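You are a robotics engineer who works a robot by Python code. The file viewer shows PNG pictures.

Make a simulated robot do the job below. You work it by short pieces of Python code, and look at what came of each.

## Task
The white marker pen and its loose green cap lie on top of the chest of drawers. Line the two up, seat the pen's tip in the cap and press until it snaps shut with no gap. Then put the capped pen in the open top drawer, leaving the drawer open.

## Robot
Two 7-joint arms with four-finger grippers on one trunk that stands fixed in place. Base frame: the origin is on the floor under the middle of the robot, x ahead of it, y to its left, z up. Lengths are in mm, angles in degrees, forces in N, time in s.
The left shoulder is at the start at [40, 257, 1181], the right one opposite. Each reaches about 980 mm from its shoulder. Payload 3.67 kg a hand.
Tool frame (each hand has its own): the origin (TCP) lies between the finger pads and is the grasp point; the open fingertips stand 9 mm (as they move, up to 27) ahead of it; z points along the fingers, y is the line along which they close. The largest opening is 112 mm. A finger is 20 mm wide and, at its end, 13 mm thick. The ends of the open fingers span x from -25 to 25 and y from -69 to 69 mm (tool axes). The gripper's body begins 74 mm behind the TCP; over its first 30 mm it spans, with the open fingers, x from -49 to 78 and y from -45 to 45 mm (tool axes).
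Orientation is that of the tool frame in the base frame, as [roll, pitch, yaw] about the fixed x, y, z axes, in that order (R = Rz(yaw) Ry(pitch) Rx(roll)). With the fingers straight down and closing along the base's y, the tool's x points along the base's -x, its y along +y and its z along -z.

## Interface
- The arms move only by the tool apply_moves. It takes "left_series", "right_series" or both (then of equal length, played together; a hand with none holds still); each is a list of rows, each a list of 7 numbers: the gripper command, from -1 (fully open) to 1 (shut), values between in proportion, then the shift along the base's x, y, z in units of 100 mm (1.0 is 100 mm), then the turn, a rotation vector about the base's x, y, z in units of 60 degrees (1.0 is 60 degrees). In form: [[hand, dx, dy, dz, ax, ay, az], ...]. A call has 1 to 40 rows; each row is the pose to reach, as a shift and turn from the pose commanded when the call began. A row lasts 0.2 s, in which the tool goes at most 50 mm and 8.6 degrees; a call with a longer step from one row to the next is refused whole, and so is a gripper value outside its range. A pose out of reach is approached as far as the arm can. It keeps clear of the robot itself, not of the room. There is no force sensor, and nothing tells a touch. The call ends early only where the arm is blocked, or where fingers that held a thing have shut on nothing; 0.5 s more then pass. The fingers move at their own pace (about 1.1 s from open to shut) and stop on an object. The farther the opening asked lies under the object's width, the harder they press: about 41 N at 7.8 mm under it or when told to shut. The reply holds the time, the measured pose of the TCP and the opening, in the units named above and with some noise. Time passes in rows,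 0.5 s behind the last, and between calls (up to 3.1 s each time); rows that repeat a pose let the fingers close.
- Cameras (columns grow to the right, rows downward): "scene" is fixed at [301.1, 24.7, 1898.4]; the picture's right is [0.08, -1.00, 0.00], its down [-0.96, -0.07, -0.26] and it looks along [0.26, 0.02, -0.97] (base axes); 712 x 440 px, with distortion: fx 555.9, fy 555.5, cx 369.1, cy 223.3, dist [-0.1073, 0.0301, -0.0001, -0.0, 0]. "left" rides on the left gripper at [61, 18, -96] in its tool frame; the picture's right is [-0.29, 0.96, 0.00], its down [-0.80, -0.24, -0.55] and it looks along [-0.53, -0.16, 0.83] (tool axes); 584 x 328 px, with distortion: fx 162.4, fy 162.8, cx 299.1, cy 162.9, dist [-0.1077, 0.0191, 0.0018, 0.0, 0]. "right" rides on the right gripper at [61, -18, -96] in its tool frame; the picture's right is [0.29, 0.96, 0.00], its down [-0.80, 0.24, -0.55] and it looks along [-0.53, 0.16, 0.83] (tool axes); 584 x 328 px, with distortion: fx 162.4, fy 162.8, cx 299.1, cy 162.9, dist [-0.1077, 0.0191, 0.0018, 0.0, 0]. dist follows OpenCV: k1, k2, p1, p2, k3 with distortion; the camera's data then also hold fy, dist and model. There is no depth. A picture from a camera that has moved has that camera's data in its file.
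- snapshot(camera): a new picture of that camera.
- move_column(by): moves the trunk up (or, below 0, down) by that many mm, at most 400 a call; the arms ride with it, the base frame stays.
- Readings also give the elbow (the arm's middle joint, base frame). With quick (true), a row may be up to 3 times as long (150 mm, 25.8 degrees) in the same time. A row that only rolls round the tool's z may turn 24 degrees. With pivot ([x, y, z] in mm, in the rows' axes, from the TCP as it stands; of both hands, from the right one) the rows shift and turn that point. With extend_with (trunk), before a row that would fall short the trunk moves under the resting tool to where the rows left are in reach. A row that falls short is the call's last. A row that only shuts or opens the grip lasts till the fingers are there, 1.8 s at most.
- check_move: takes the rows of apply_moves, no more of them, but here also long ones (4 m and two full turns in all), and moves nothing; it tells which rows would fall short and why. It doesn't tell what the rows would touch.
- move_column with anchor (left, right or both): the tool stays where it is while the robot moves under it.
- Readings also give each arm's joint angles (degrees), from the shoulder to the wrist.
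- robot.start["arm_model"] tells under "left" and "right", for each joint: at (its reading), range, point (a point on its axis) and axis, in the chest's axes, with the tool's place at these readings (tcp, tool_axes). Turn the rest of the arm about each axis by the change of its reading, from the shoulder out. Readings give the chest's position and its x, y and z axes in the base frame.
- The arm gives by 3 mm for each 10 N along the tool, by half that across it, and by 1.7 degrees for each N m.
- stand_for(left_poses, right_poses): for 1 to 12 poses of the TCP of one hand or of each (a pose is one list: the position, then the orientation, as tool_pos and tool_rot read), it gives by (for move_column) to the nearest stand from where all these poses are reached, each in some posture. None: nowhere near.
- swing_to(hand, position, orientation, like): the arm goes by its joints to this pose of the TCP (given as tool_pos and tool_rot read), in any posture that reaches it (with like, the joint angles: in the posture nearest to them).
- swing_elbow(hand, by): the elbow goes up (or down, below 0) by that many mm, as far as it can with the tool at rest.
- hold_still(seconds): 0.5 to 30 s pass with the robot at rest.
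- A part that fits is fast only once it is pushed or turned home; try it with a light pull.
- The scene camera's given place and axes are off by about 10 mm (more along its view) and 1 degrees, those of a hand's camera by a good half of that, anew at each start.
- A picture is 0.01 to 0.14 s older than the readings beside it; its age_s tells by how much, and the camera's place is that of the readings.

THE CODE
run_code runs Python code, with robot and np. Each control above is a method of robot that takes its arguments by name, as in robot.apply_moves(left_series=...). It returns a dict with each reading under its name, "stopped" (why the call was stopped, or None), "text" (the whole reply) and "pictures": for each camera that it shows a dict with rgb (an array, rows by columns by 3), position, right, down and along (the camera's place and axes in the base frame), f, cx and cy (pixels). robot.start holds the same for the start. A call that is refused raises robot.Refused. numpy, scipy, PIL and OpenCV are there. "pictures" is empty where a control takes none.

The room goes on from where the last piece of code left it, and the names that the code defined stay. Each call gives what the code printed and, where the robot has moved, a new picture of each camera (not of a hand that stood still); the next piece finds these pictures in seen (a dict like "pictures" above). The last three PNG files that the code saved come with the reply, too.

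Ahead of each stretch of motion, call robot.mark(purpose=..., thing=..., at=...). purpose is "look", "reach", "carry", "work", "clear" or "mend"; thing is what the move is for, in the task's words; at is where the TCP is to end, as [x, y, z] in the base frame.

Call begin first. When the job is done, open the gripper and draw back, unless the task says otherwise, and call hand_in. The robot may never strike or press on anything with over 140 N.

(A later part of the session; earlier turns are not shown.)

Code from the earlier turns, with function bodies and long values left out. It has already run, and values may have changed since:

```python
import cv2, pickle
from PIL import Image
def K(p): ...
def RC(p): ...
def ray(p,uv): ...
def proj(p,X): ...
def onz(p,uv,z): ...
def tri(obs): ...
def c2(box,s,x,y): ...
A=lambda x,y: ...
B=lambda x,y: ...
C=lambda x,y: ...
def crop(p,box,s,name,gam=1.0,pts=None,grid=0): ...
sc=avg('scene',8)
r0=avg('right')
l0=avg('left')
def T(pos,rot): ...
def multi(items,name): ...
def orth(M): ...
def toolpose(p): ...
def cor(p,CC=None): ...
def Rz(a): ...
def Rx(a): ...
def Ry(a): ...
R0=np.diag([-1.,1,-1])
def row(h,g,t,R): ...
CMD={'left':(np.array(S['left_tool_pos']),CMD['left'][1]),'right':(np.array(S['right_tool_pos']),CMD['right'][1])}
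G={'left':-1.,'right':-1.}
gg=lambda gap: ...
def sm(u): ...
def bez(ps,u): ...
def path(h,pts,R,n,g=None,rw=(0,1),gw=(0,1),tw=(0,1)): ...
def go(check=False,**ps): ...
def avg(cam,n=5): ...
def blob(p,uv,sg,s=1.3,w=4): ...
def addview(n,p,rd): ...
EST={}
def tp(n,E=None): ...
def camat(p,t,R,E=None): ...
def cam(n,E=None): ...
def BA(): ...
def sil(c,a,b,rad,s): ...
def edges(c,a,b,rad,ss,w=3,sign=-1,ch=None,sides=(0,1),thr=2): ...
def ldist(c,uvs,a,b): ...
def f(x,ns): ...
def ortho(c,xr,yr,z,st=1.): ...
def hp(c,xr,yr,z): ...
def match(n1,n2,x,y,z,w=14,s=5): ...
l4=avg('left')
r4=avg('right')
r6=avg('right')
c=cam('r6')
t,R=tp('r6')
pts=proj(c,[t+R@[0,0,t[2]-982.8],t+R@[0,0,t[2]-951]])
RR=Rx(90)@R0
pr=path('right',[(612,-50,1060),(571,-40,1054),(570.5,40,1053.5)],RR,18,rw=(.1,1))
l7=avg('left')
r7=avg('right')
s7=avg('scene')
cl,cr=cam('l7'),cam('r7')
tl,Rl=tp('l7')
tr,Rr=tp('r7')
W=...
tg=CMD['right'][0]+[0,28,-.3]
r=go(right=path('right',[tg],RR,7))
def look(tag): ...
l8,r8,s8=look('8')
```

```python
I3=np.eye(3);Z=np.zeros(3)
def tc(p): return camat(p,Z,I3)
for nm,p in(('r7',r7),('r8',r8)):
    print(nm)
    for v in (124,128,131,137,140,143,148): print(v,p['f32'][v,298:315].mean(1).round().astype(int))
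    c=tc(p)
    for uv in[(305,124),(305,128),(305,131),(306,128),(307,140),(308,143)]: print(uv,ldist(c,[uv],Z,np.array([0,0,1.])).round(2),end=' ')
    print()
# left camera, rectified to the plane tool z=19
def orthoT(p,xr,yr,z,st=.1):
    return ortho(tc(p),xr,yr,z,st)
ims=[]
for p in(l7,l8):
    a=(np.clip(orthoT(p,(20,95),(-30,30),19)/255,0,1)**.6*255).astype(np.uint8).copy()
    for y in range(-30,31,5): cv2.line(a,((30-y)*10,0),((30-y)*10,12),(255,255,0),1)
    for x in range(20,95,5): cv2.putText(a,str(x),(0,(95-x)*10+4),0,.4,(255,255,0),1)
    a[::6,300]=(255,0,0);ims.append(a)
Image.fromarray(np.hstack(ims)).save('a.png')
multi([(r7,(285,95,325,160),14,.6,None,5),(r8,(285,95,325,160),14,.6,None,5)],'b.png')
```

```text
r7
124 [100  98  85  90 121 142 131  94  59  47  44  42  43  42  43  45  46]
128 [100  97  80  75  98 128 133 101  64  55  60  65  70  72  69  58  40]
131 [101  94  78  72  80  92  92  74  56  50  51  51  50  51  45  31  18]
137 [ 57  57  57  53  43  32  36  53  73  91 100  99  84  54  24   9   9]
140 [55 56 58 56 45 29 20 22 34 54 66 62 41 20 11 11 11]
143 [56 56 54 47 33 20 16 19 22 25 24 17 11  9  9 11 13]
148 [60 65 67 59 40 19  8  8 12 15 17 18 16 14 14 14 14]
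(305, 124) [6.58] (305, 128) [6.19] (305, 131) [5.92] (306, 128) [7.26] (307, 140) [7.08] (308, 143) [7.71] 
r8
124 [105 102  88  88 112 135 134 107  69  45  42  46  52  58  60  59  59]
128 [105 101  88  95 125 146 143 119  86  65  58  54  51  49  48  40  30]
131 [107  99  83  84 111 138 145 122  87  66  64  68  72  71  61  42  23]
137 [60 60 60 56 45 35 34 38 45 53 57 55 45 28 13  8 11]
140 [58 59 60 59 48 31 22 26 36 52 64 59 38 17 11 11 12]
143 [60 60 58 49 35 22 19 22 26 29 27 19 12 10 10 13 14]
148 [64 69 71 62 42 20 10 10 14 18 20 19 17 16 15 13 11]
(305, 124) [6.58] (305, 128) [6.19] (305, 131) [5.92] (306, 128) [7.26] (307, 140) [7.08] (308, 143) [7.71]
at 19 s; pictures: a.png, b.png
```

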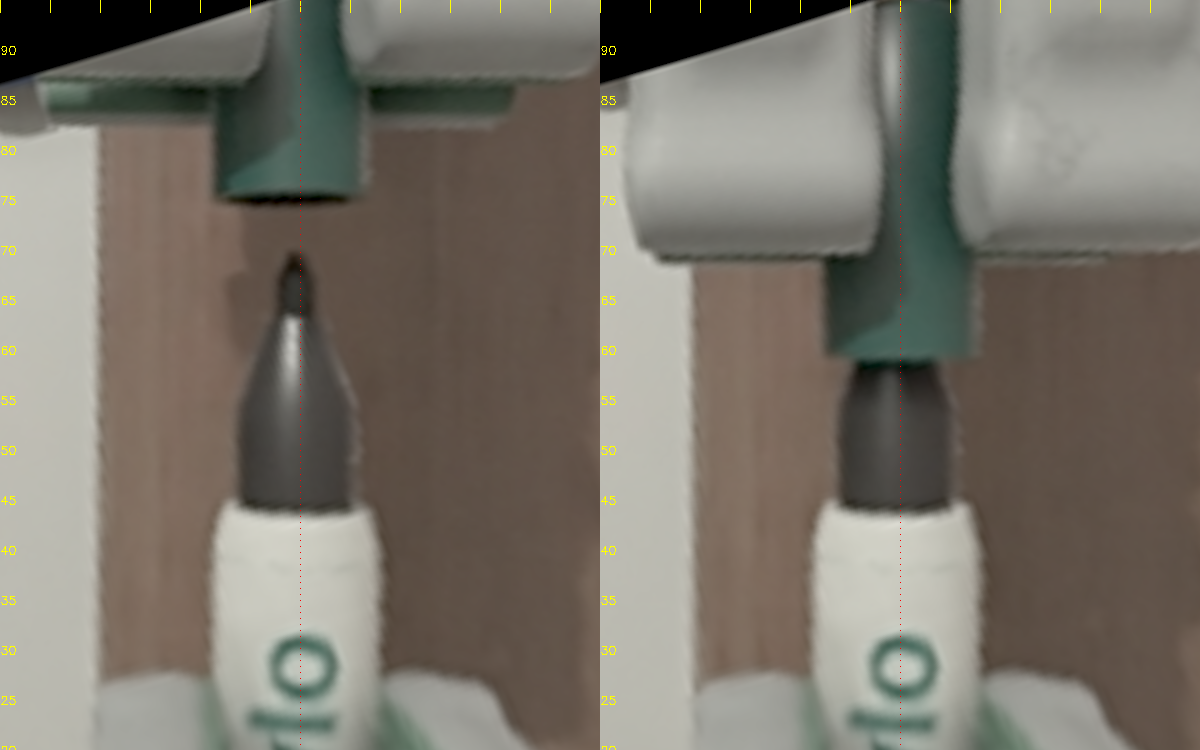

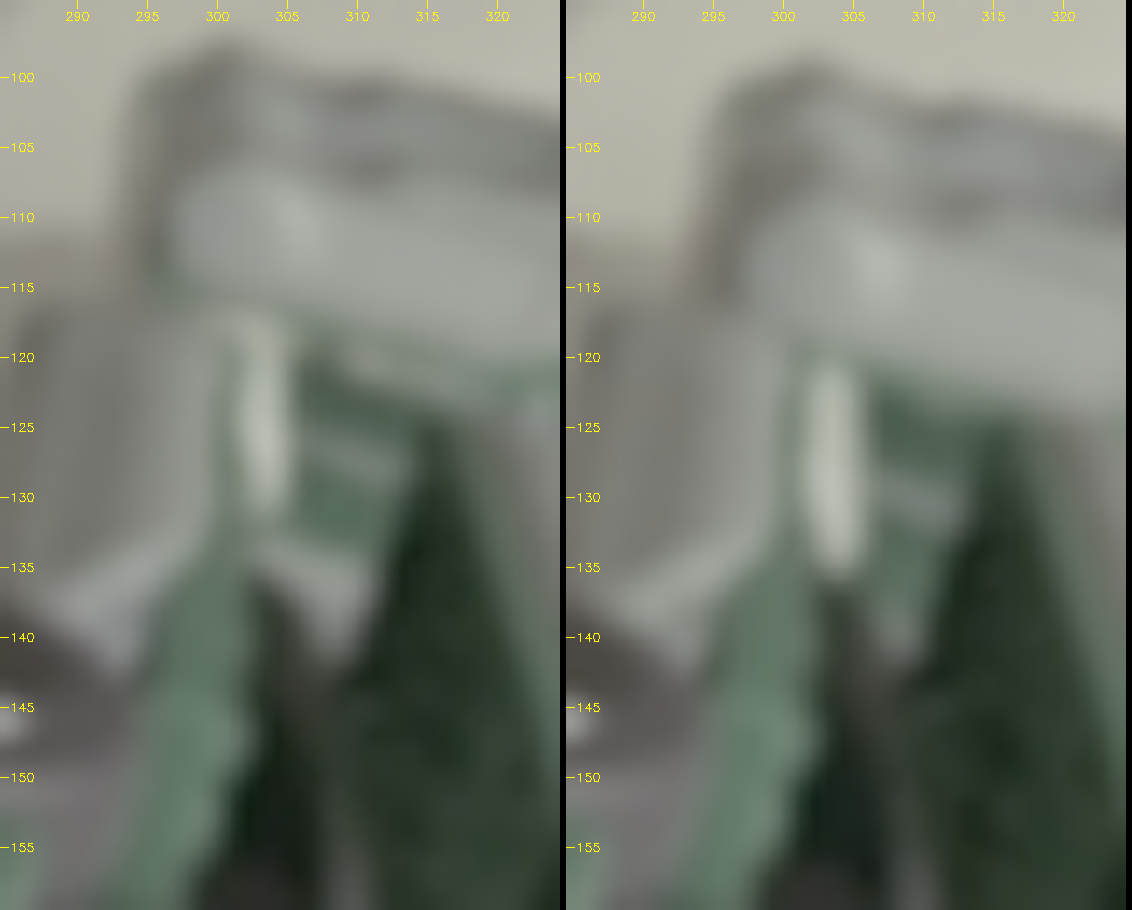

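```python
robot.mark(purpose='mend',thing="pen's tip in the green cap",at=[569,53,1052])
t0=CMD['right'][0]
r=go(right=path('right',[t0+[0,-12,-.3],t0+[0,-13,-1.8]],RR,4))
def look(tag):
    l=avg('left');rr=avg('right');addview('l'+tag,l,r);addview('r'+tag,rr,r)
    a=(np.clip(orthoT(l,(20,95),(-35,35),20.5)/255,0,1)**.6*255).astype(np.uint8).copy()
    for y in range(-35,36,5): cv2.line(a,((35-y)*10,0),((35-y)*10,12),(255,255,0),1)
    for x in range(20,95,5): cv2.putText(a,str(x),(0,(95-x)*10+4),0,.4,(255,255,0),1)
    a[::6,350]=(255,0,0)
    crop(rr,(280,100,330,175),10,'/tmp/t.bmp',.6,None,5)
    Image.fromarray(np.hstack([a,np.array(Image.open('/tmp/t.bmp'))])).save('a.png')
    for v in (124,128,131,134):
        w=rr['f32'][v,303:310].mean(1);g=-np.diff(w);i=g.argmax();g=np.clip(g,0,None);ii=np.arange(max(i-1,0),min(i+2,len(g)));u=303.5+(g[ii]*ii).sum()/g[ii].sum()
        print(v,w.round(),round(u,2),ldist(tc(rr),[(u,v)],Z,np.array([0,0,1.])).round(2))
    return l,rr
l9,r9=look('9')
```

```text
stopped None
clock: 19.8
left_tool_pos: [569.9, 148.9, 1072.6]
left_tool_rot: [-179.8, 0.0, -90.0]
left_finger_gap: 16.2
left_joint angles: [116.2, 39.6, -106.9, 97.3, 109.4, -87.9, 144.5]
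left_elbow: [306.5, 456.3, 1300.9]
right_tool_pos: [569.4, 52.3, 1051.2]
right_tool_rot: [89.9, -0.2, -179.9]
right_finger_gap: 11.5
right_joint angles: [47.8, 35.9, -53.3, 97.5, -44.3, 43.9, -163.7]
right_elbow: [275.5, -439.3, 996.5]
right joints allow a turn about the tool's z of: [360.0, -20.0]
trunk travel left (down, up): [-301.0, 212.0]
chest position: [6.0, -0.0, 1179.1]
chest axes: [[1.0, 0.0, -0.0049], [0.0, 1.0, -0.0002], [0.0049, 0.0002, 1.0]]
cmd right [ 570.5   55.  1051.4] [  90.    0. -180.]
l9 [ 568.4  151.5 1073.2] [ 569.9  148.9 1072.6]
r9 [ 569.    52.8 1051.2] [ 569.4   52.3 1051.2]
124 [130. 140. 134. 109.  75.  52.  51.] 306.47 [8.24]
128 [139. 149. 147. 132. 102.  68.  50.] 307.34 [8.69]
131 [ 93. 122. 142. 143. 117.  83.  70.] 307.33 [8.31]
134 [ 44.  67. 105. 122. 104.  72.  53.] 307.51 [8.16]
at 20 s; pictures: scene, right, left, a.png
```

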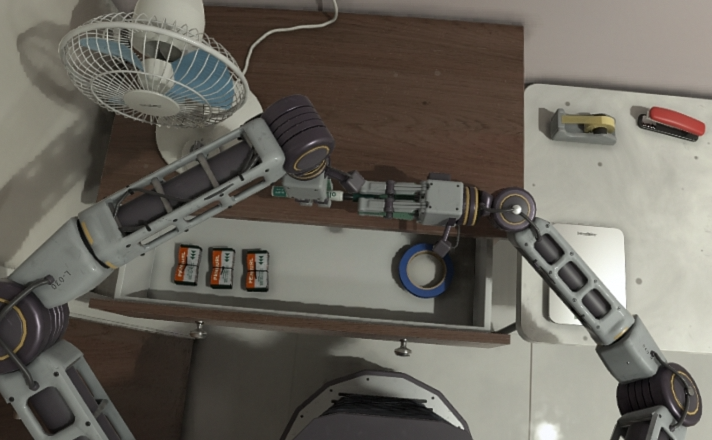

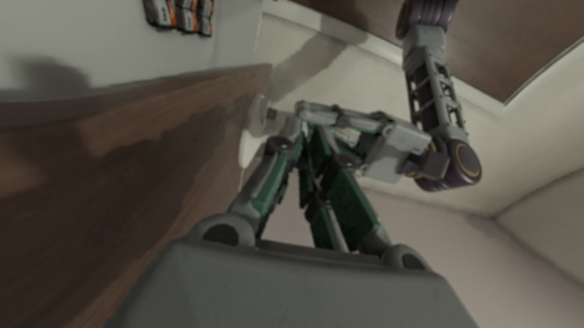

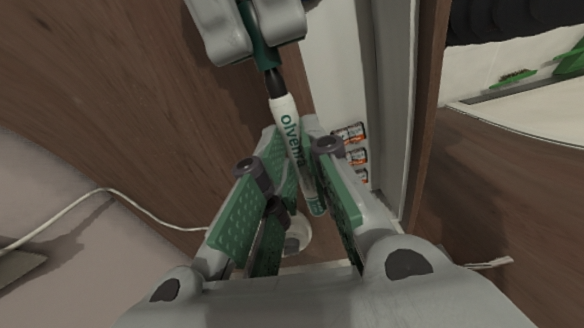

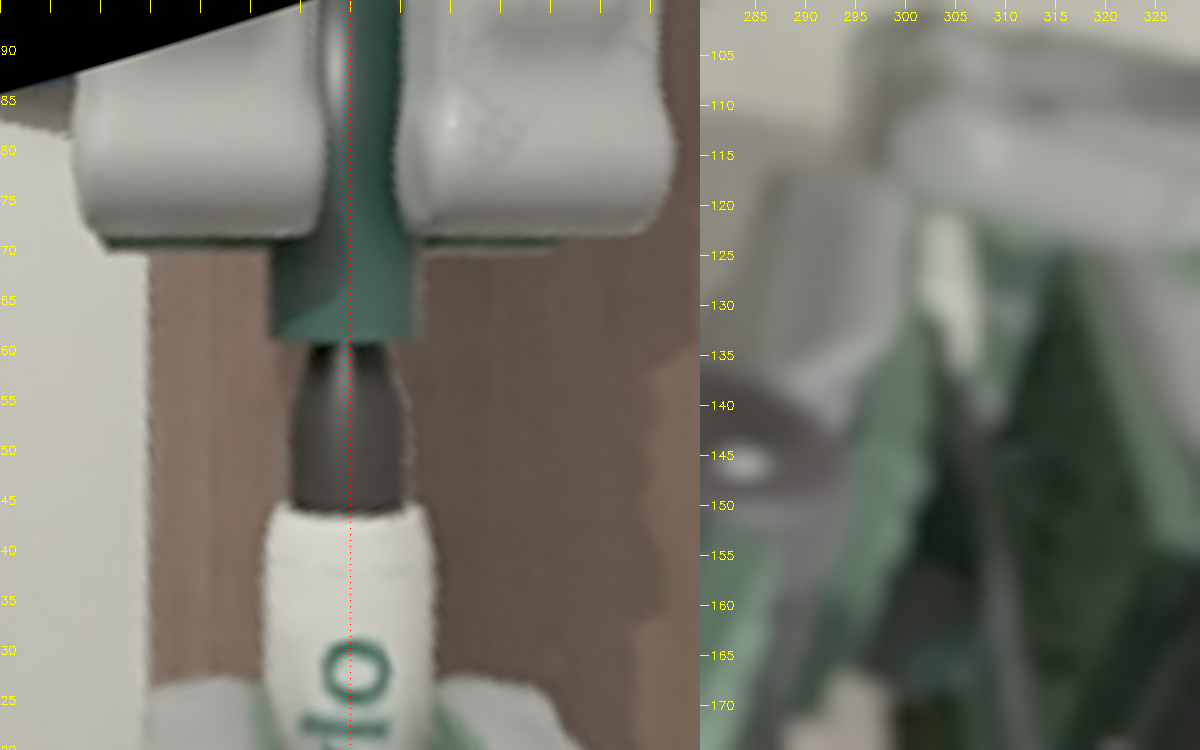

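```python
robot.mark(purpose='work',thing="pen's tip in the green cap",at=[569,66,1051])
r=go(right=path('right',[CMD['right'][0]+[0.1,13,-.3]],RR,5))
l10,r10=look('10')
```

```text
stopped None
clock: 21.1
left_tool_pos: [569.9, 149.2, 1072.7]
left_tool_rot: [-179.8, 0.0, -89.9]
left_finger_gap: 16.2
left_joint angles: [116.3, 39.6, -106.9, 97.3, 109.4, -87.9, 144.5]
left_elbow: [306.5, 456.3, 1300.9]
right_tool_pos: [569.8, 65.3, 1051.8]
right_tool_rot: [90.0, -0.2, -179.9]
right_finger_gap: 11.5
right_joint angles: [48.5, 34.4, -54.1, 96.9, -45.3, 43.0, -163.0]
right_elbow: [280.6, -432.4, 992.8]
right joints allow a turn about the tool's z of: [360.0, -20.0]
trunk travel left (down, up): [-301.0, 212.0]
chest position: [6.1, 0.1, 1179.1]
chest axes: [[1.0, 0.0, -0.005], [0.0, 1.0, -0.0002], [0.005, 0.0002, 1.0]]
cmd right [ 570.6   68.  1051.1] [  90.    0. -180.]
l10 [ 568.4  151.7 1073.4] [ 569.9  149.2 1072.7]
r10 [ 569.1   65.7 1050.8] [ 569.8   65.3 1051.8]
code24:14: RuntimeWarning: invalid value encountered in scalar divide
  w=rr['f32'][v,303:310].mean(1);g=-np.diff(w);i=g.argmax();g=np.clip(g,0,None);ii=np.arange(max(i-1,0),min(i+2,len(g)));u=303.5+(g[ii]*ii).sum()/g[ii].sum()
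124 [85. 86. 87. 88. 89. 91. 94.] nan [nan]
128 [113. 123. 123. 109.  81.  52.  40.] 306.71 [8.02]
131 [115. 123. 127. 121.  96.  65.  47.] 307.4 [8.39]
134 [118. 129. 137. 135. 116.  92.  77.] 307.43 [8.08]
at 21 s; pictures: scene, right, a.png
```

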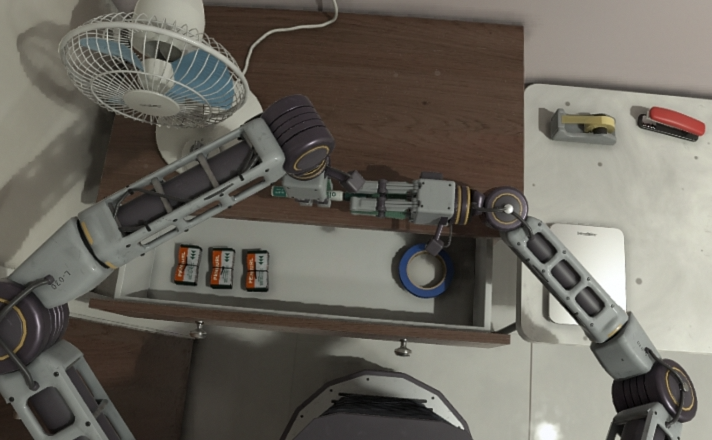

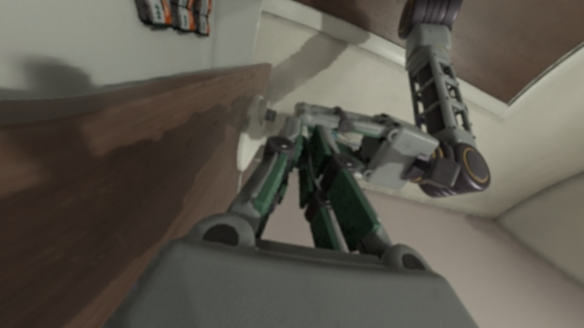

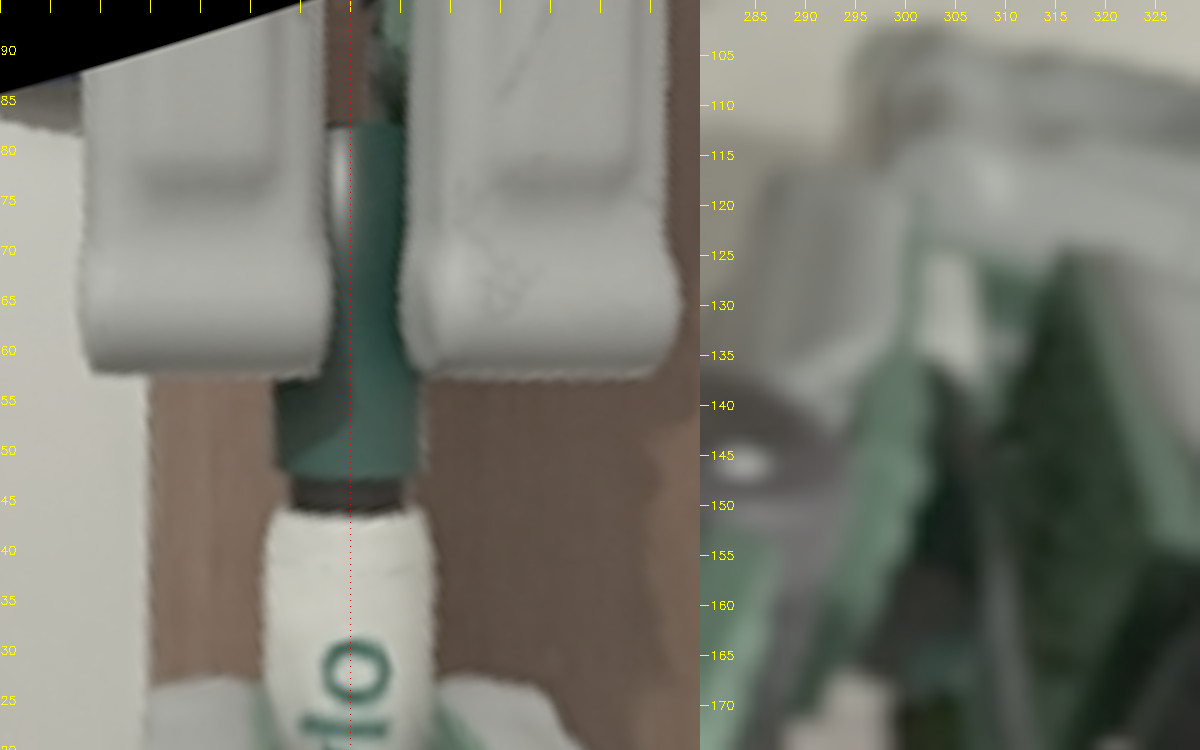

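```python
import warnings;warnings.filterwarnings('ignore')
robot.mark(purpose='work',thing='green cap pressed onto the pen',at=[569,76,1051])
r=go(right=path('right',[CMD['right'][0]+[-0.2,19,0]],RR,6))
l11,r11=look('11')
```

```text
stopped None
clock: 22.5
left_tool_pos: [569.7, 157.6, 1073.1]
left_tool_rot: [-180.0, 0.8, -89.7]
left_finger_gap: 16.2
left_joint angles: [116.4, 39.9, -107.2, 97.3, 109.0, -88.4, 144.3]
left_elbow: [307.5, 458.7, 1302.6]
right_tool_pos: [570.2, 75.4, 1048.4]
right_tool_rot: [89.9, -0.2, 180.0]
right_finger_gap: 11.5
right_joint angles: [48.8, 33.0, -54.6, 96.1, -46.0, 42.4, -162.8]
right_elbow: [286.8, -424.3, 990.4]
right joints allow a turn about the tool's z of: [360.0, -20.0]
trunk travel left (down, up): [-301.0, 212.0]
chest position: [6.0, 0.2, 1179.1]
chest axes: [[1.0, 0.0, -0.005], [0.0, 1.0, -0.0003], [0.005, 0.0003, 1.0]]
cmd right [ 570.4   87.  1051.1] [  90.    0. -180.]
l11 [ 569.4  156.6 1073.4] [ 569.7  157.6 1073.1]
r11 [ 571.    75.5 1049.8] [ 570.2   75.4 1048.4]
124 [79. 83. 86. 89. 90. 92. 95.] nan [nan]
128 [ 95. 106. 111. 109.  99.  77.  55.] 308.01 [9.39]
131 [ 96. 107. 113. 115. 109.  87.  56.] 308.08 [9.08]
134 [ 72.  85. 101. 116. 120. 107.  83.] 308.16 [8.8]
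at 23 s; pictures: scene, right, left, a.png
```

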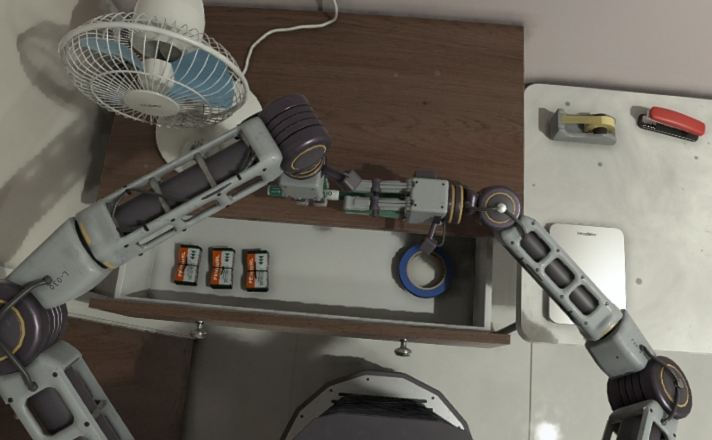

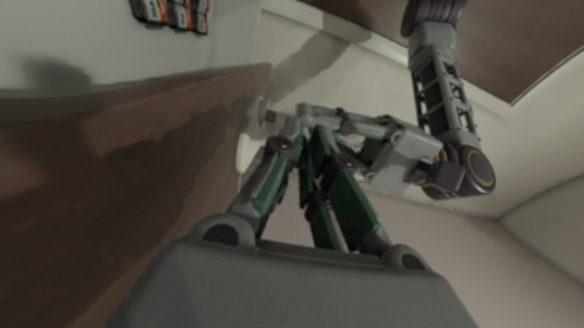

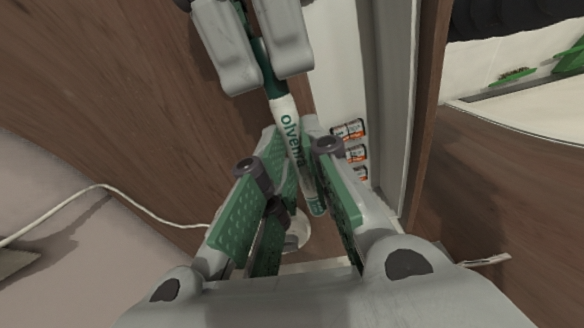

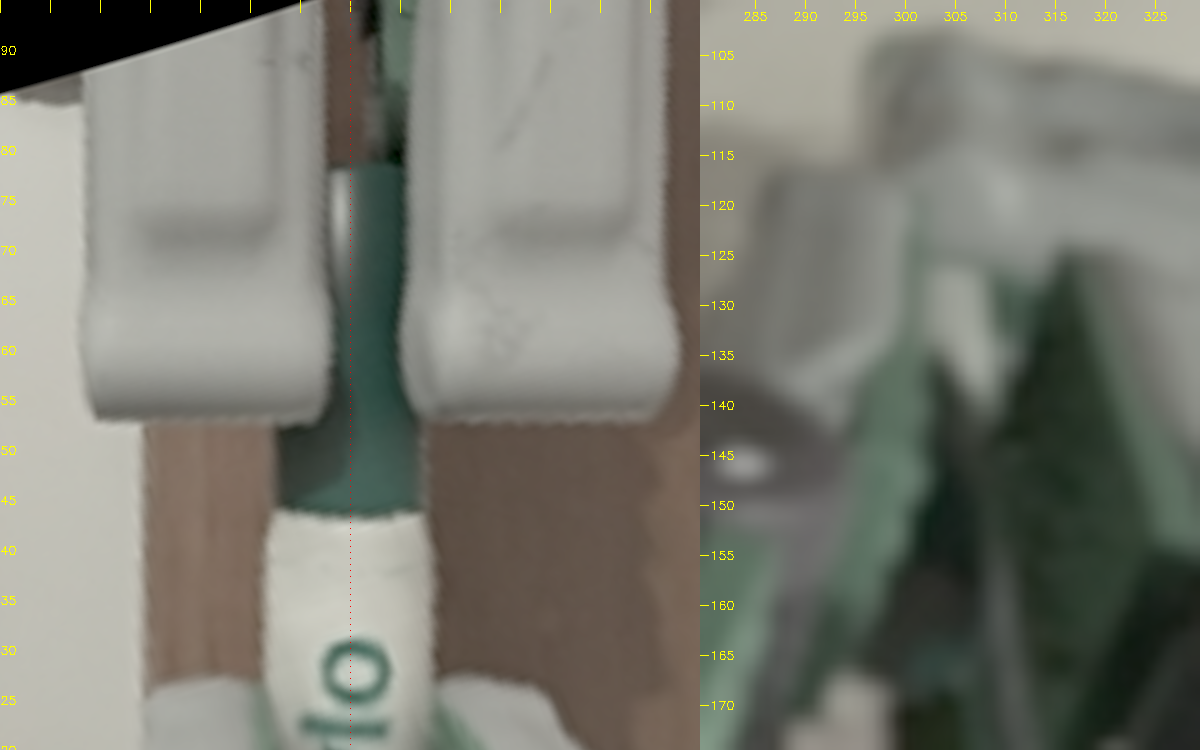

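```python
robot.mark(purpose='work',thing='green cap, light pull to check the snap',at=[569,67,1051])
r=go(right=path('right',[[570.4,68.2,1051.4]],RR,5))
l12,r12=look('12')
```

```text
stopped None
clock: 23.8
left_tool_pos: [568.5, 148.6, 1072.9]
left_tool_rot: [-179.9, -0.1, -90.1]
left_finger_gap: 16.2
left_joint angles: [116.2, 39.6, -106.8, 97.4, 109.6, -87.8, 144.4]
left_elbow: [306.0, 459.4, 1301.4]
right_tool_pos: [567.6, 66.6, 1051.5]
right_tool_rot: [90.3, 0.0, 179.9]
right_finger_gap: 11.5
right_joint angles: [48.4, 34.2, -54.0, 97.1, -46.0, 42.7, -162.5]
right_elbow: [278.5, -430.2, 992.3]
right joints allow a turn about the tool's z of: [360.0, -20.0]
trunk travel left (down, up): [-301.0, 212.0]
chest position: [6.0, -0.0, 1179.1]
chest axes: [[1.0, 0.0, -0.005], [0.0, 1.0, -0.0002], [0.005, 0.0002, 1.0]]
cmd right [ 570.4   68.2 1051.4] [  90.    0. -180.]
l12 [ 567.4  149.5 1073. ] [ 568.5  148.6 1072.9]
r12 [ 568.9   67.2 1052.1] [ 567.6   66.6 1051.5]
124 [ 86.  91.  95.  97.  99. 102. 104.] nan [nan]
128 [103. 116. 120. 113.  93.  67.  52.] 307.42 [8.77]
131 [103. 116. 120. 120. 105.  78.  51.] 307.67 [8.66]
134 [ 76.  90. 107. 120. 122. 108.  85.] 308.12 [8.76]
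at 24 s; pictures: scene, right, left, a.png
```

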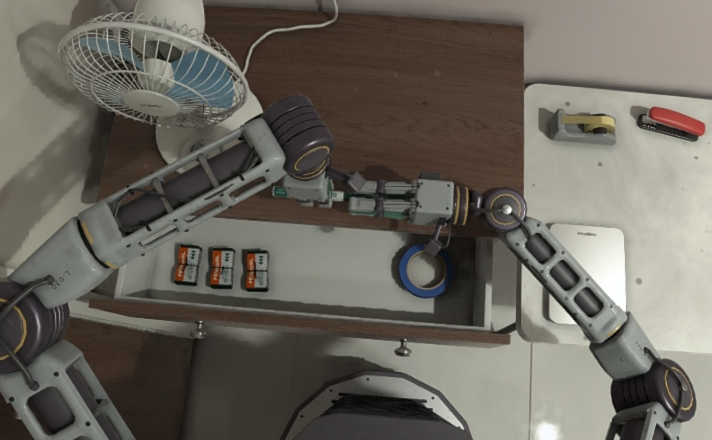

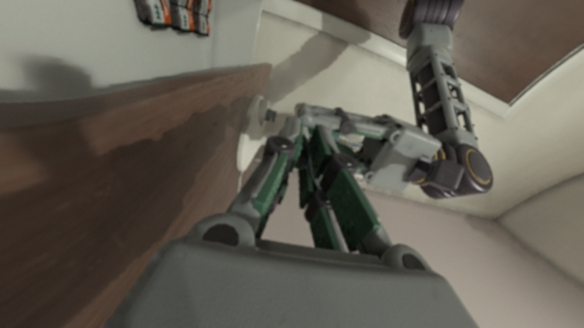

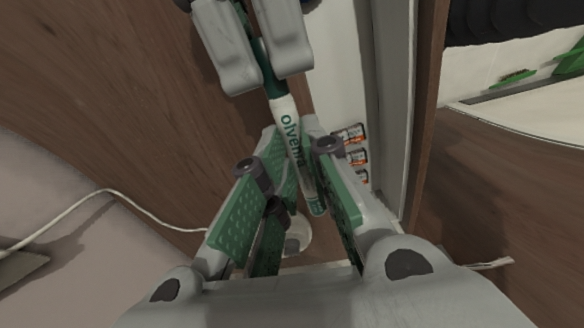

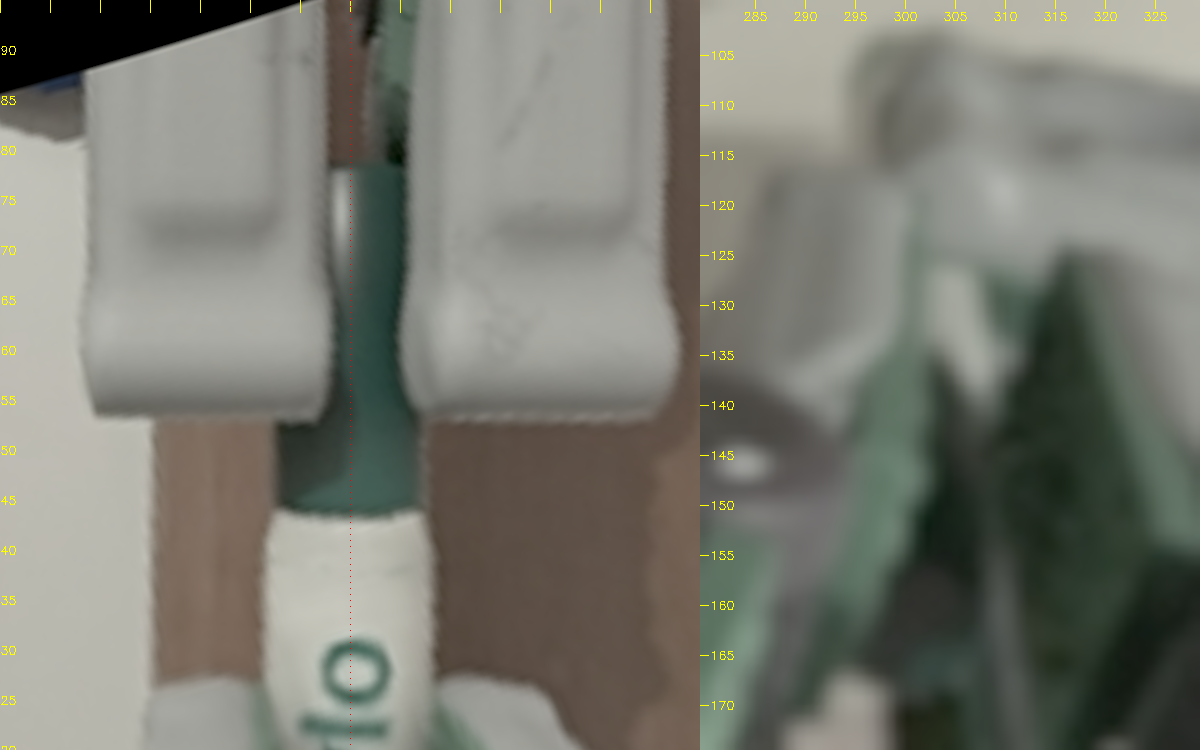

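```python
multi([(sc,(100,200,290,320),5,.7,None,10),(sc,(390,230,500,345),5,.6,None,10)],'a.png')
multi([(r0,(405,80,535,160),6,.7,None,10),(l0,(255,0,375,75),6,.7,None,10)],'b.png')
multi([(l4,(300,60,460,220),5,.7,None,10),(r4,(430,40,560,145),5,.7,None,10)],'c.png')
```

```text
at 24 s; pictures: a.png, b.png, c.png
```

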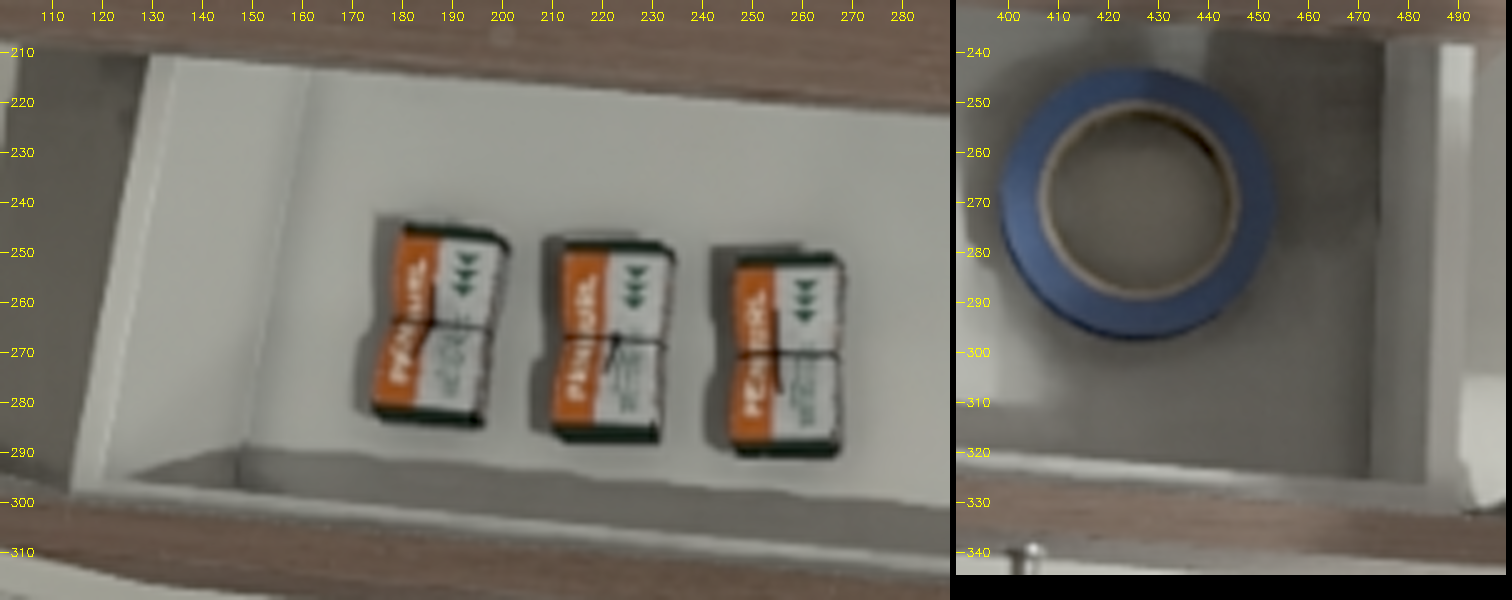

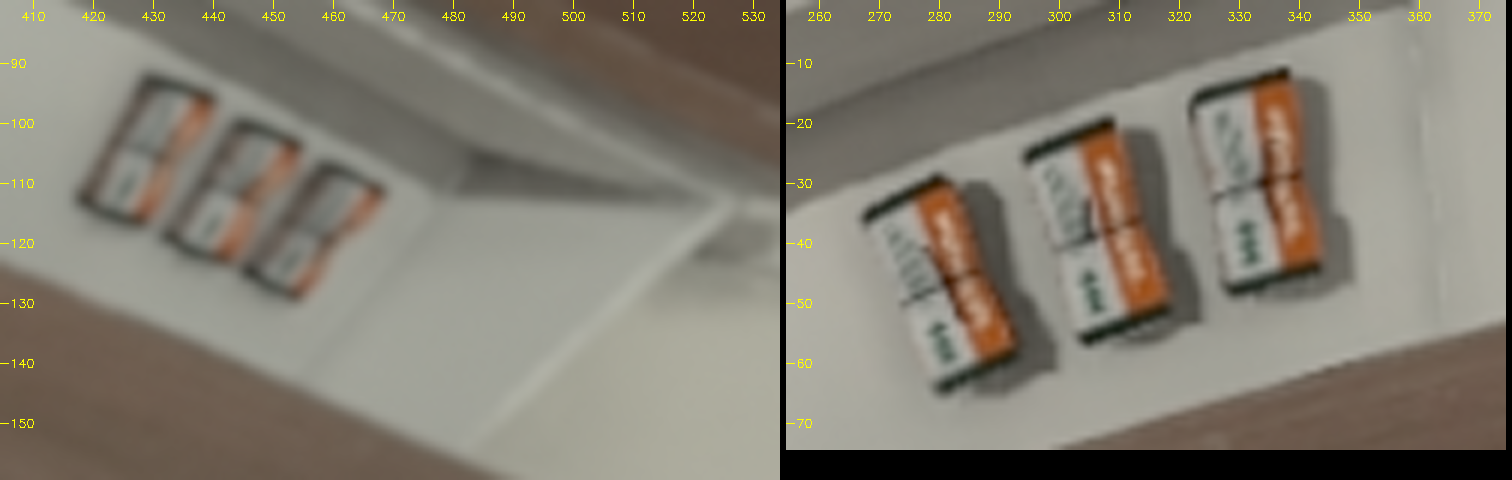

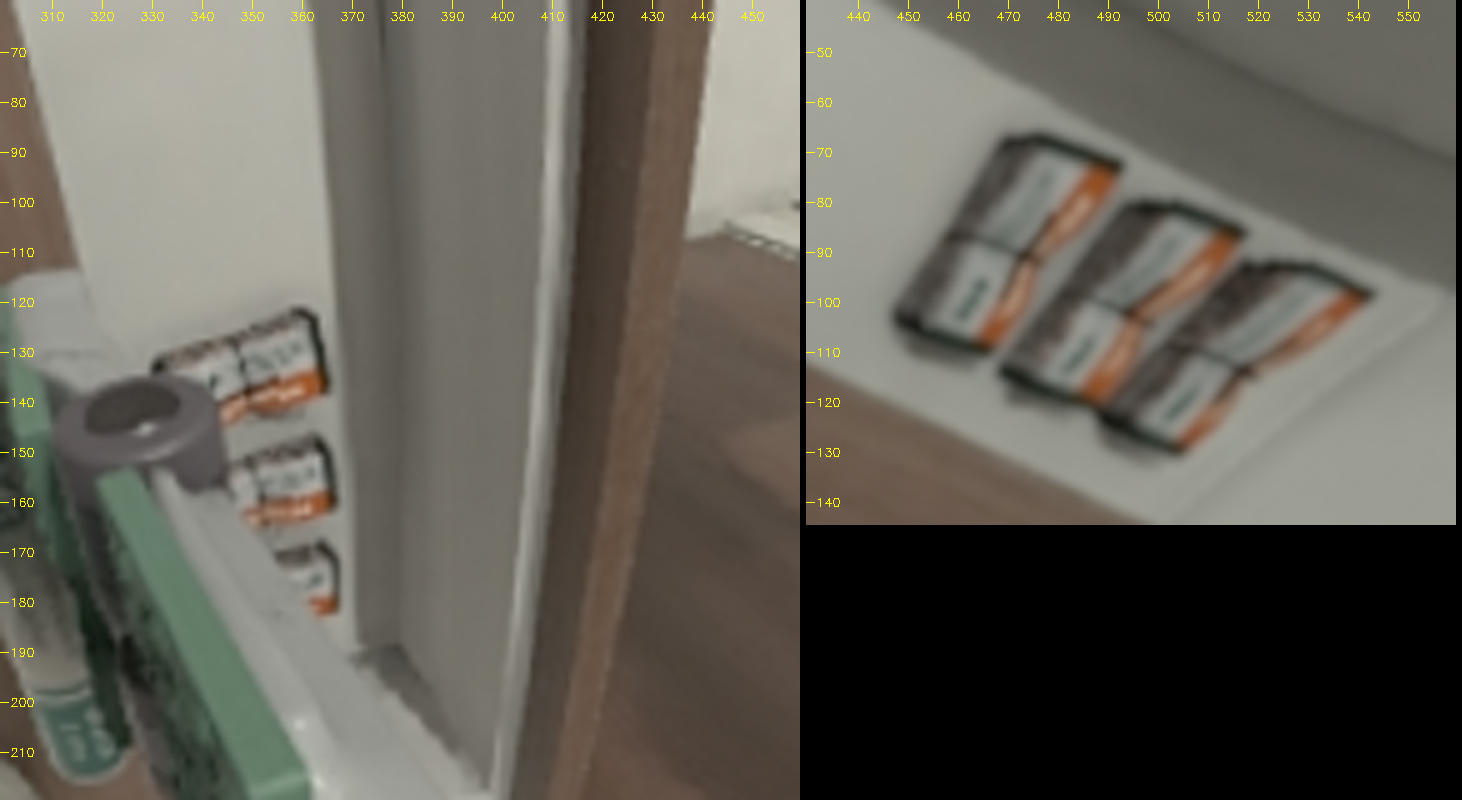

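```python
def t3(*o): return tri([(cam(v),uv) for v,uv in o])
print('shadow corner on floor',t3(('sc',(148,289.5)),('r0',(476.5,112)),('l4',(371,190))))
print('floor corner',t3(('r0',(483,104.5)),('l4',(379.5,188.5))))
print('packet shadow',t3(('sc',(241.5,248.7)),('l0',(299.7,61))),t3(('sc',(208,247)),('l0',(323.7,53))),t3(('sc',(174.5,242.5)),('l0',(349.3,46.5))))
print('packet top',t3(('sc',(260.5,259.5)),('l0',(280.5,56)),('r0',(425.5,110.7)),('r4',(462.5,99))))
print('inner top corner',t3(('sc',(120,296)),('r0',(521,113.5)),('l4',(397,218))))
print('front panel',t3(('sc',(510,335.5)),('l0',(68.5,78))))
for z in(765,775,785): print(z,[onz(cam(v),uv,z).round().tolist() for v,uv in[('sc',(157,240)),('r0',(464,130)),('l0',(361.5,40)),('r4',(530,121))]])
for z in(915,925,935):print(z,[onz(cam(v),uv,z).round().tolist() for v,uv in[('l4',(428,100)),('l4',(408,100)),('sc',(340,320)),('sc',(340,315))]])
print(onz(cam('sc'),(268,270),785).round(),onz(cam('sc'),(398,270),790).round())
```

```text
shadow corner on floor (array([421.7, 525.6, 765.5]), [1.1, 3.3, 2.4])
floor corner (array([394.7, 514.5, 775.9]), [0.4, 0.4])
packet shadow (array([523.3, 330.9, 781.2]), [1.1, 1.1]) (array([521.3, 402.5, 782.2]), [1.8, 1.8]) (array([523.6, 474.6, 787.9]), [1.7, 1.7])
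packet top (array([498.6, 283.5, 794.1]), [2.3, 2.1, 1.3, 1.9])
inner top corner (array([390.4, 524.6, 889.4]), [0.5, 1.6, 1.6])
front panel (array([ 376.4, -203.7,  922.3]), [0.6, 0.6])
765 [[530.0, 526.0, 765.0], [503.0, 538.0, 765.0], [517.0, 517.0, 765.0], [472.0, 537.0, 765.0]]
775 [[528.0, 521.0, 775.0], [503.0, 525.0, 775.0], [517.0, 513.0, 775.0], [474.0, 520.0, 775.0]]
785 [[526.0, 517.0, 785.0], [503.0, 513.0, 785.0], [517.0, 510.0, 785.0], [476.0, 503.0, 785.0]]
915 [[370.0, 193.0, 915.0], [403.0, 186.0, 915.0], [381.0, 100.0, 915.0], [389.0, 100.0, 915.0]]
925 [[377.0, 189.0, 925.0], [409.0, 182.0, 925.0], [380.0, 99.0, 925.0], [389.0, 100.0, 925.0]]
935 [[385.0, 185.0, 935.0], [415.0, 178.0, 935.0], [379.0, 98.0, 935.0], [388.0, 99.0, 935.0]]
[481. 269. 785.] [502.  -0. 790.]
at 24 s; pictures: none, as the robot has not moved
```

```python
robot.mark(purpose='clear',thing='green cap',at=[569,-72,1085])
t0=CMD['right'][0].copy();G['right']=gg(40)
pr=[(gg(40),t0,RR)]+path('right',[t0+[0,-70,0],(570,-70,1085)],RR,7,-1.)
r=go(right=pr)
RL=CMD['left'][1]
pl=path('left',[(469,137,1075),(469,137,1000),(469,137,840)],RL,13)
go(True,left=pl)
robot.mark(purpose='carry',thing='capped pen into the open top drawer',at=[468,135,842])
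r=go(left=pl)
l13=avg('left');addview('l13',l13,r)
crop(l13,(120,0,480,300),4,'a.png',.6,None,10)
```

```text
stopped None
clock: 27.1
left_tool_pos: [569.2, 149.7, 1074.0]
left_tool_rot: [-179.8, 0.1, -90.0]
left_finger_gap: 16.2
left_joint angles: [116.2, 39.6, -106.9, 97.4, 109.3, -87.8, 144.5]
left_elbow: [303.8, 456.7, 1300.7]
right_tool_pos: [569.7, -73.5, 1084.9]
right_tool_rot: [89.9, -0.2, 179.7]
right_finger_gap: 112.0
right_joint angles: [44.2, 48.8, -44.1, 100.2, -35.7, 54.0, -165.3]
right_elbow: [228.8, -504.6, 1019.3]
right joints allow a turn about the tool's z of: [360.0, -20.0]
trunk travel left (down, up): [-301.0, 212.0]
chest position: [6.0, 0.1, 1180.1]
chest axes: [[1.0, 0.0, -0.0048], [0.0, 1.0, 0.0003], [0.0048, -0.0003, 1.0]]
cmd right [ 570.  -70. 1085.] [  90.    0. -180.]
left_series max step 35.47009428254046 0.0
every row is in reach
stopped None
clock: 30.7
left_tool_pos: [466.2, 135.8, 843.2]
left_tool_rot: [-179.9, 0.1, -90.1]
left_finger_gap: 16.2
left_joint angles: [102.4, 42.7, -119.6, 116.4, 88.4, -67.1, 161.8]
left_elbow: [315.3, 471.9, 1224.9]
right_tool_pos: [569.7, -73.3, 1084.8]
right_tool_rot: [89.9, -0.2, 179.7]
right_finger_gap: 111.8
right_joint angles: [44.3, 48.7, -44.1, 100.2, -35.7, 53.9, -165.2]
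right_elbow: [230.3, -505.1, 1016.9]
left joints allow a turn about the tool's z of: [330.0, -10.0]
trunk travel left (down, up): [-301.0, 212.0]
chest position: [6.5, -0.5, 1179.3]
chest axes: [[1.0, 0.0, -0.0046], [0.0, 1.0, 0.0003], [0.0046, -0.0003, 1.0]]
cmd left [469. 137. 840.] [180.   0. -90.]
l13 [466.8 137.1 843.4] [466.2 135.8 843.2]
at 31 s; pictures: scene, right, left, a.png
```

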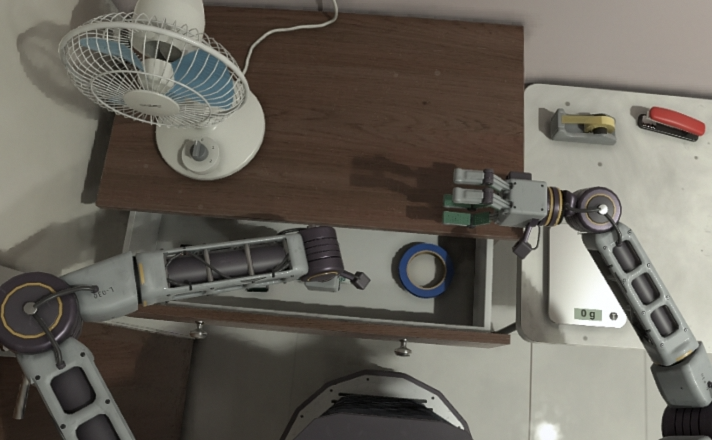

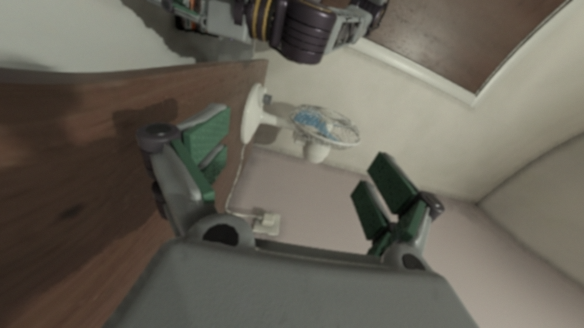

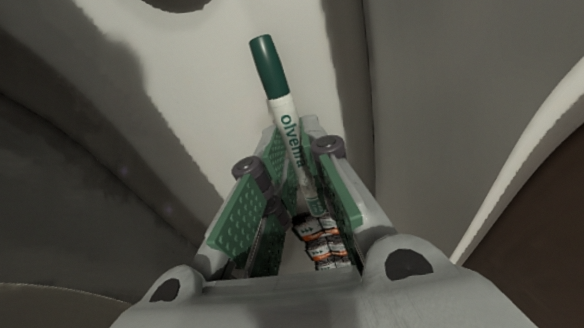

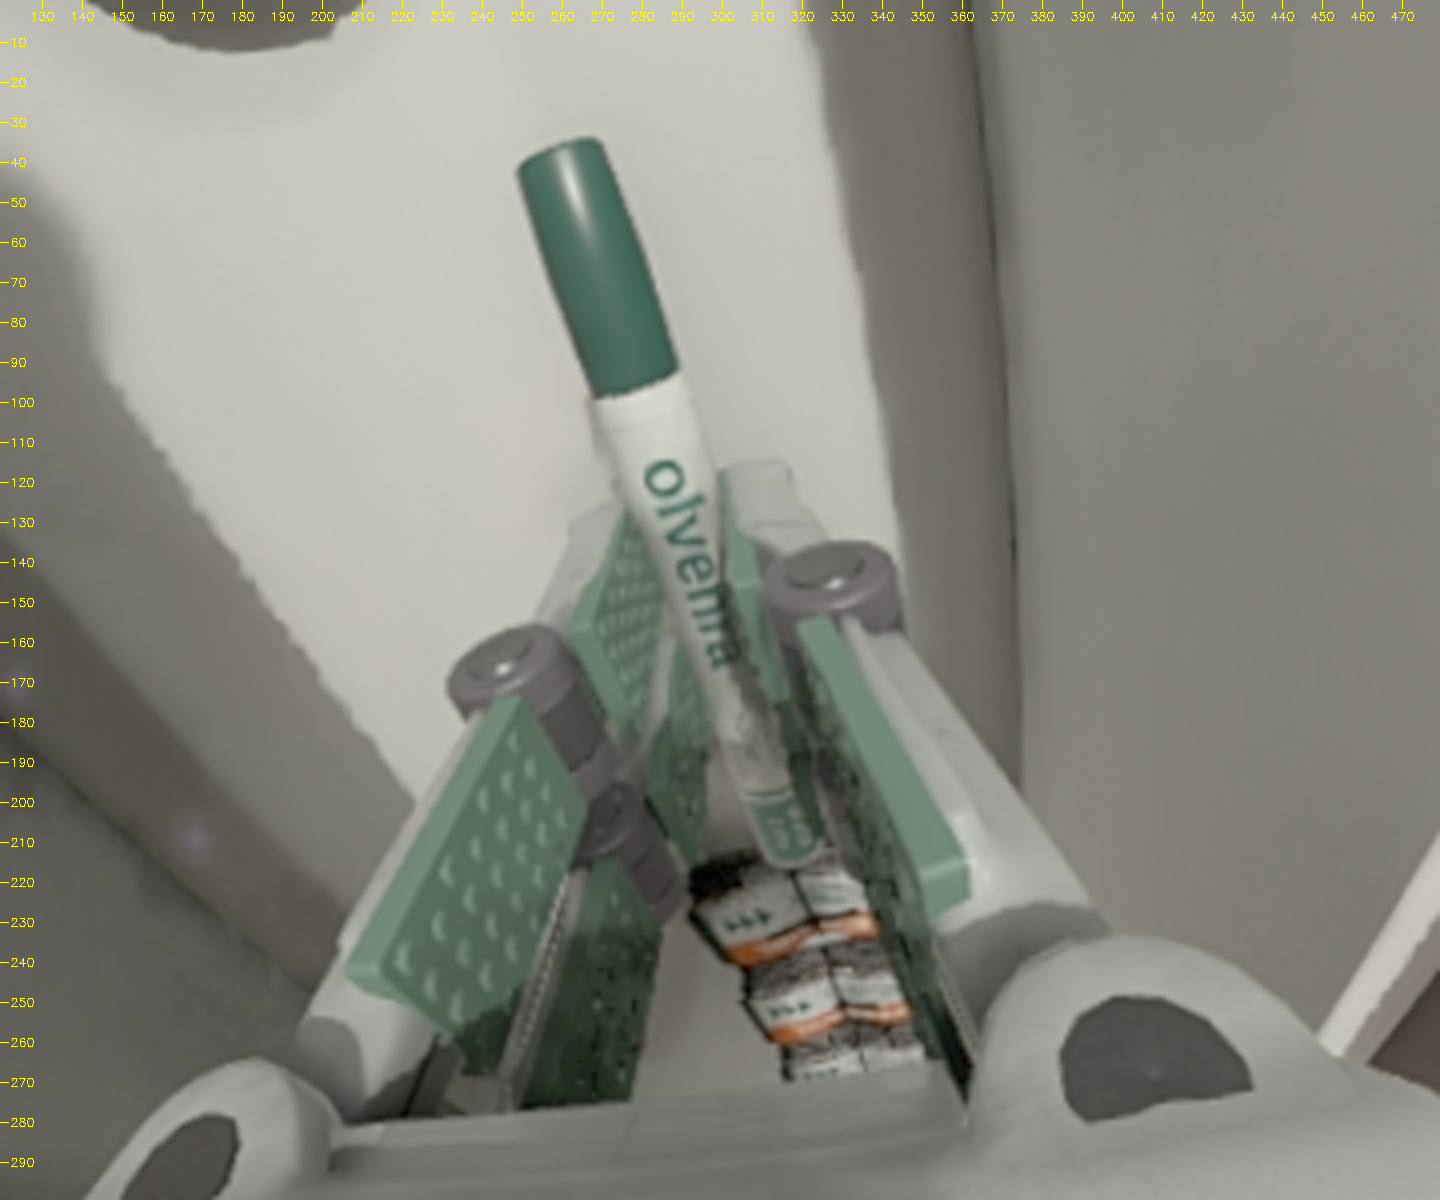

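```python
print('packet top',t3(('sc',(260.5,259.5)),('l0',(280.5,56)),('r4',(462.5,99)),('l13',(306.5,229.3))))
print('packet foot',t3(('r4',(447,103)),('l13',(293,216)),('r0',(417.5,113))))
for z in(765,770,775,780,785):
    print(z,'junction',[onz(cam(v),uv,z)[0].round(1) for v,uv in[('l13',(372,120)),('l13',(366,40)),('l4',(376,68))]],
     'shadow',[onz(cam(v),uv,z)[0].round(1) for v,uv in[('l13',(340,100)),('l13',(344.5,135)),('l4',(365.5,100)),('sc',(289,300.5))]],
     'foot y',onz(cam('l13'),(305,212.3),z).round(1)[:2],onz(cam('sc'),(268.5,260),z)[1].round(1),onz(cam('r4'),(451.5,95),z)[1].round(1))
```

```text
packet top (array([498. , 283.7, 791.9]), [3.2, 1.9, 0.4, 1.2])
packet foot (array([517.5, 281.9, 764.8]), [1.9, 1.3, 2.3])
765 junction [np.float64(387.8), np.float64(387.1), np.float64(389.3)] shadow [np.float64(418.4), np.float64(419.6), np.float64(419.5), np.float64(424.0)] foot y [496.8 276.5] 274.6 277.9
770 junction [np.float64(389.6), np.float64(389.0), np.float64(391.4)] shadow [np.float64(419.3), np.float64(420.4), np.float64(421.1), np.float64(423.5)] foot y [495.3 270.5] 273.5 273.1
775 junction [np.float64(391.4), np.float64(390.8), np.float64(393.4)] shadow [np.float64(420.2), np.float64(421.3), np.float64(422.8), np.float64(422.9)] foot y [493.8 264.4] 272.4 268.2
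780 junction [np.float64(393.2), np.float64(392.6), np.float64(395.5)] shadow [np.float64(421.1), np.float64(422.2), np.float64(424.4), np.float64(422.4)] foot y [492.4 258.4] 271.3 263.4
785 junction [np.float64(395.1), np.float64(394.5), np.float64(397.5)] shadow [np.float64(422.0), np.float64(423.0), np.float64(426.1), np.float64(421.8)] foot y [490.9 252.3] 270.2 258.6
at 31 s; pictures: none, as the robot has not moved
```

```python
rows=[]
for z in(768,776):
    rows.append(np.hstack([ortho(cam(n),(370,560),(-200,40),z,.75) for n in('sc','l0','r4','l13')]))
a=(np.clip(np.vstack(rows)/170,0,1)**.6*255).astype(np.uint8).copy()
for k in range(4):
    for y in range(-180,40,20): 
        x=int(k*320+(40-y)/.75);a[::8,x]=(255,255,0);cv2.putText(a,str(y),(x-12,10+10*(y//20%2)),0,.3,(255,255,0),1)
Image.fromarray(a).save('a.png')
for n in('sc','l0','r4','r0','r1'):
  for z in(768,776):
    pr_=ortho(cam(n),(420,470),(-185,-140),z,1.5).mean((0,2));print(n,z,pr_.round().astype(int))
print(np.arange(-140,-185,-1.5))
```

```text
sc 768 [42 41 41 40 38 37 36 34 33 31 30 29 28 32 40 43 44 45 46 47 50 52 54 55 55 55 55 54 59 77]
sc 776 [42 41 40 38 37 36 35 33 32 31 29 28 31 39 43 44 45 46 47 50 52 54 55 55 55 55 54 59 76 95]
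l0 768 [44 44 44 44 44 44 43 43 42 42 41 41 40 39 39 38 38 38 40 41 43 44 45 45 46 46 47 48 48 49]
l0 776 [44 43 43 42 42 41 41 40 40 39 38 38 38 39 41 43 44 45 45 46 46 47 48 48 49 50 50 51 51 51]
r4 768 [0 0 0 0 0 0 0 0 0 0 0 0 0 0 0 0 0 0 0 0 0 0 0 0 0 0 0 0 0 0]
r4 776 [0 0 0 0 0 0 0 0 0 0 0 0 0 0 0 0 0 0 0 0 0 0 0 0 0 0 0 0 0 0]
r0 768 [ 47  47  46  46  47  50  58  69  81  93 101 106 108 108 109 112 118 127 136 141 140 132 121 113 114 124 138 150 159 162]
r0 776 [ 47  47  46  46  46  48  54  64  76  88  98 105 108 108 109 111 116 124 133 140 141 134 124 114 113 122 136 149 158 162]
r1 768 [ 46  45  45  44  44  48  60  77  92 102 107 107 107 106 105 103 103 110 122 135 137 125 104  88  90 104 118 127 131 132]
r1 776 [ 46  46  45  45  44  45  53  68  85  98 103 103 102 101 100  99  98 102 113 126 131 122 103  85  84  97 111 120 124 125]
[-140.  -141.5 -143.  -144.5 -146.  -147.5 -149.  -150.5 -152.  -153.5 -155.  -156.5 -158.  -159.5 -161.  -162.5 -164.  -165.5 -167.  -168.5 -170.  -171.5 -173.  -174.5 -176.  -177.5 -179.  -180.5
 -182.  -183.5]
at 31 s; pictures: a.png
```

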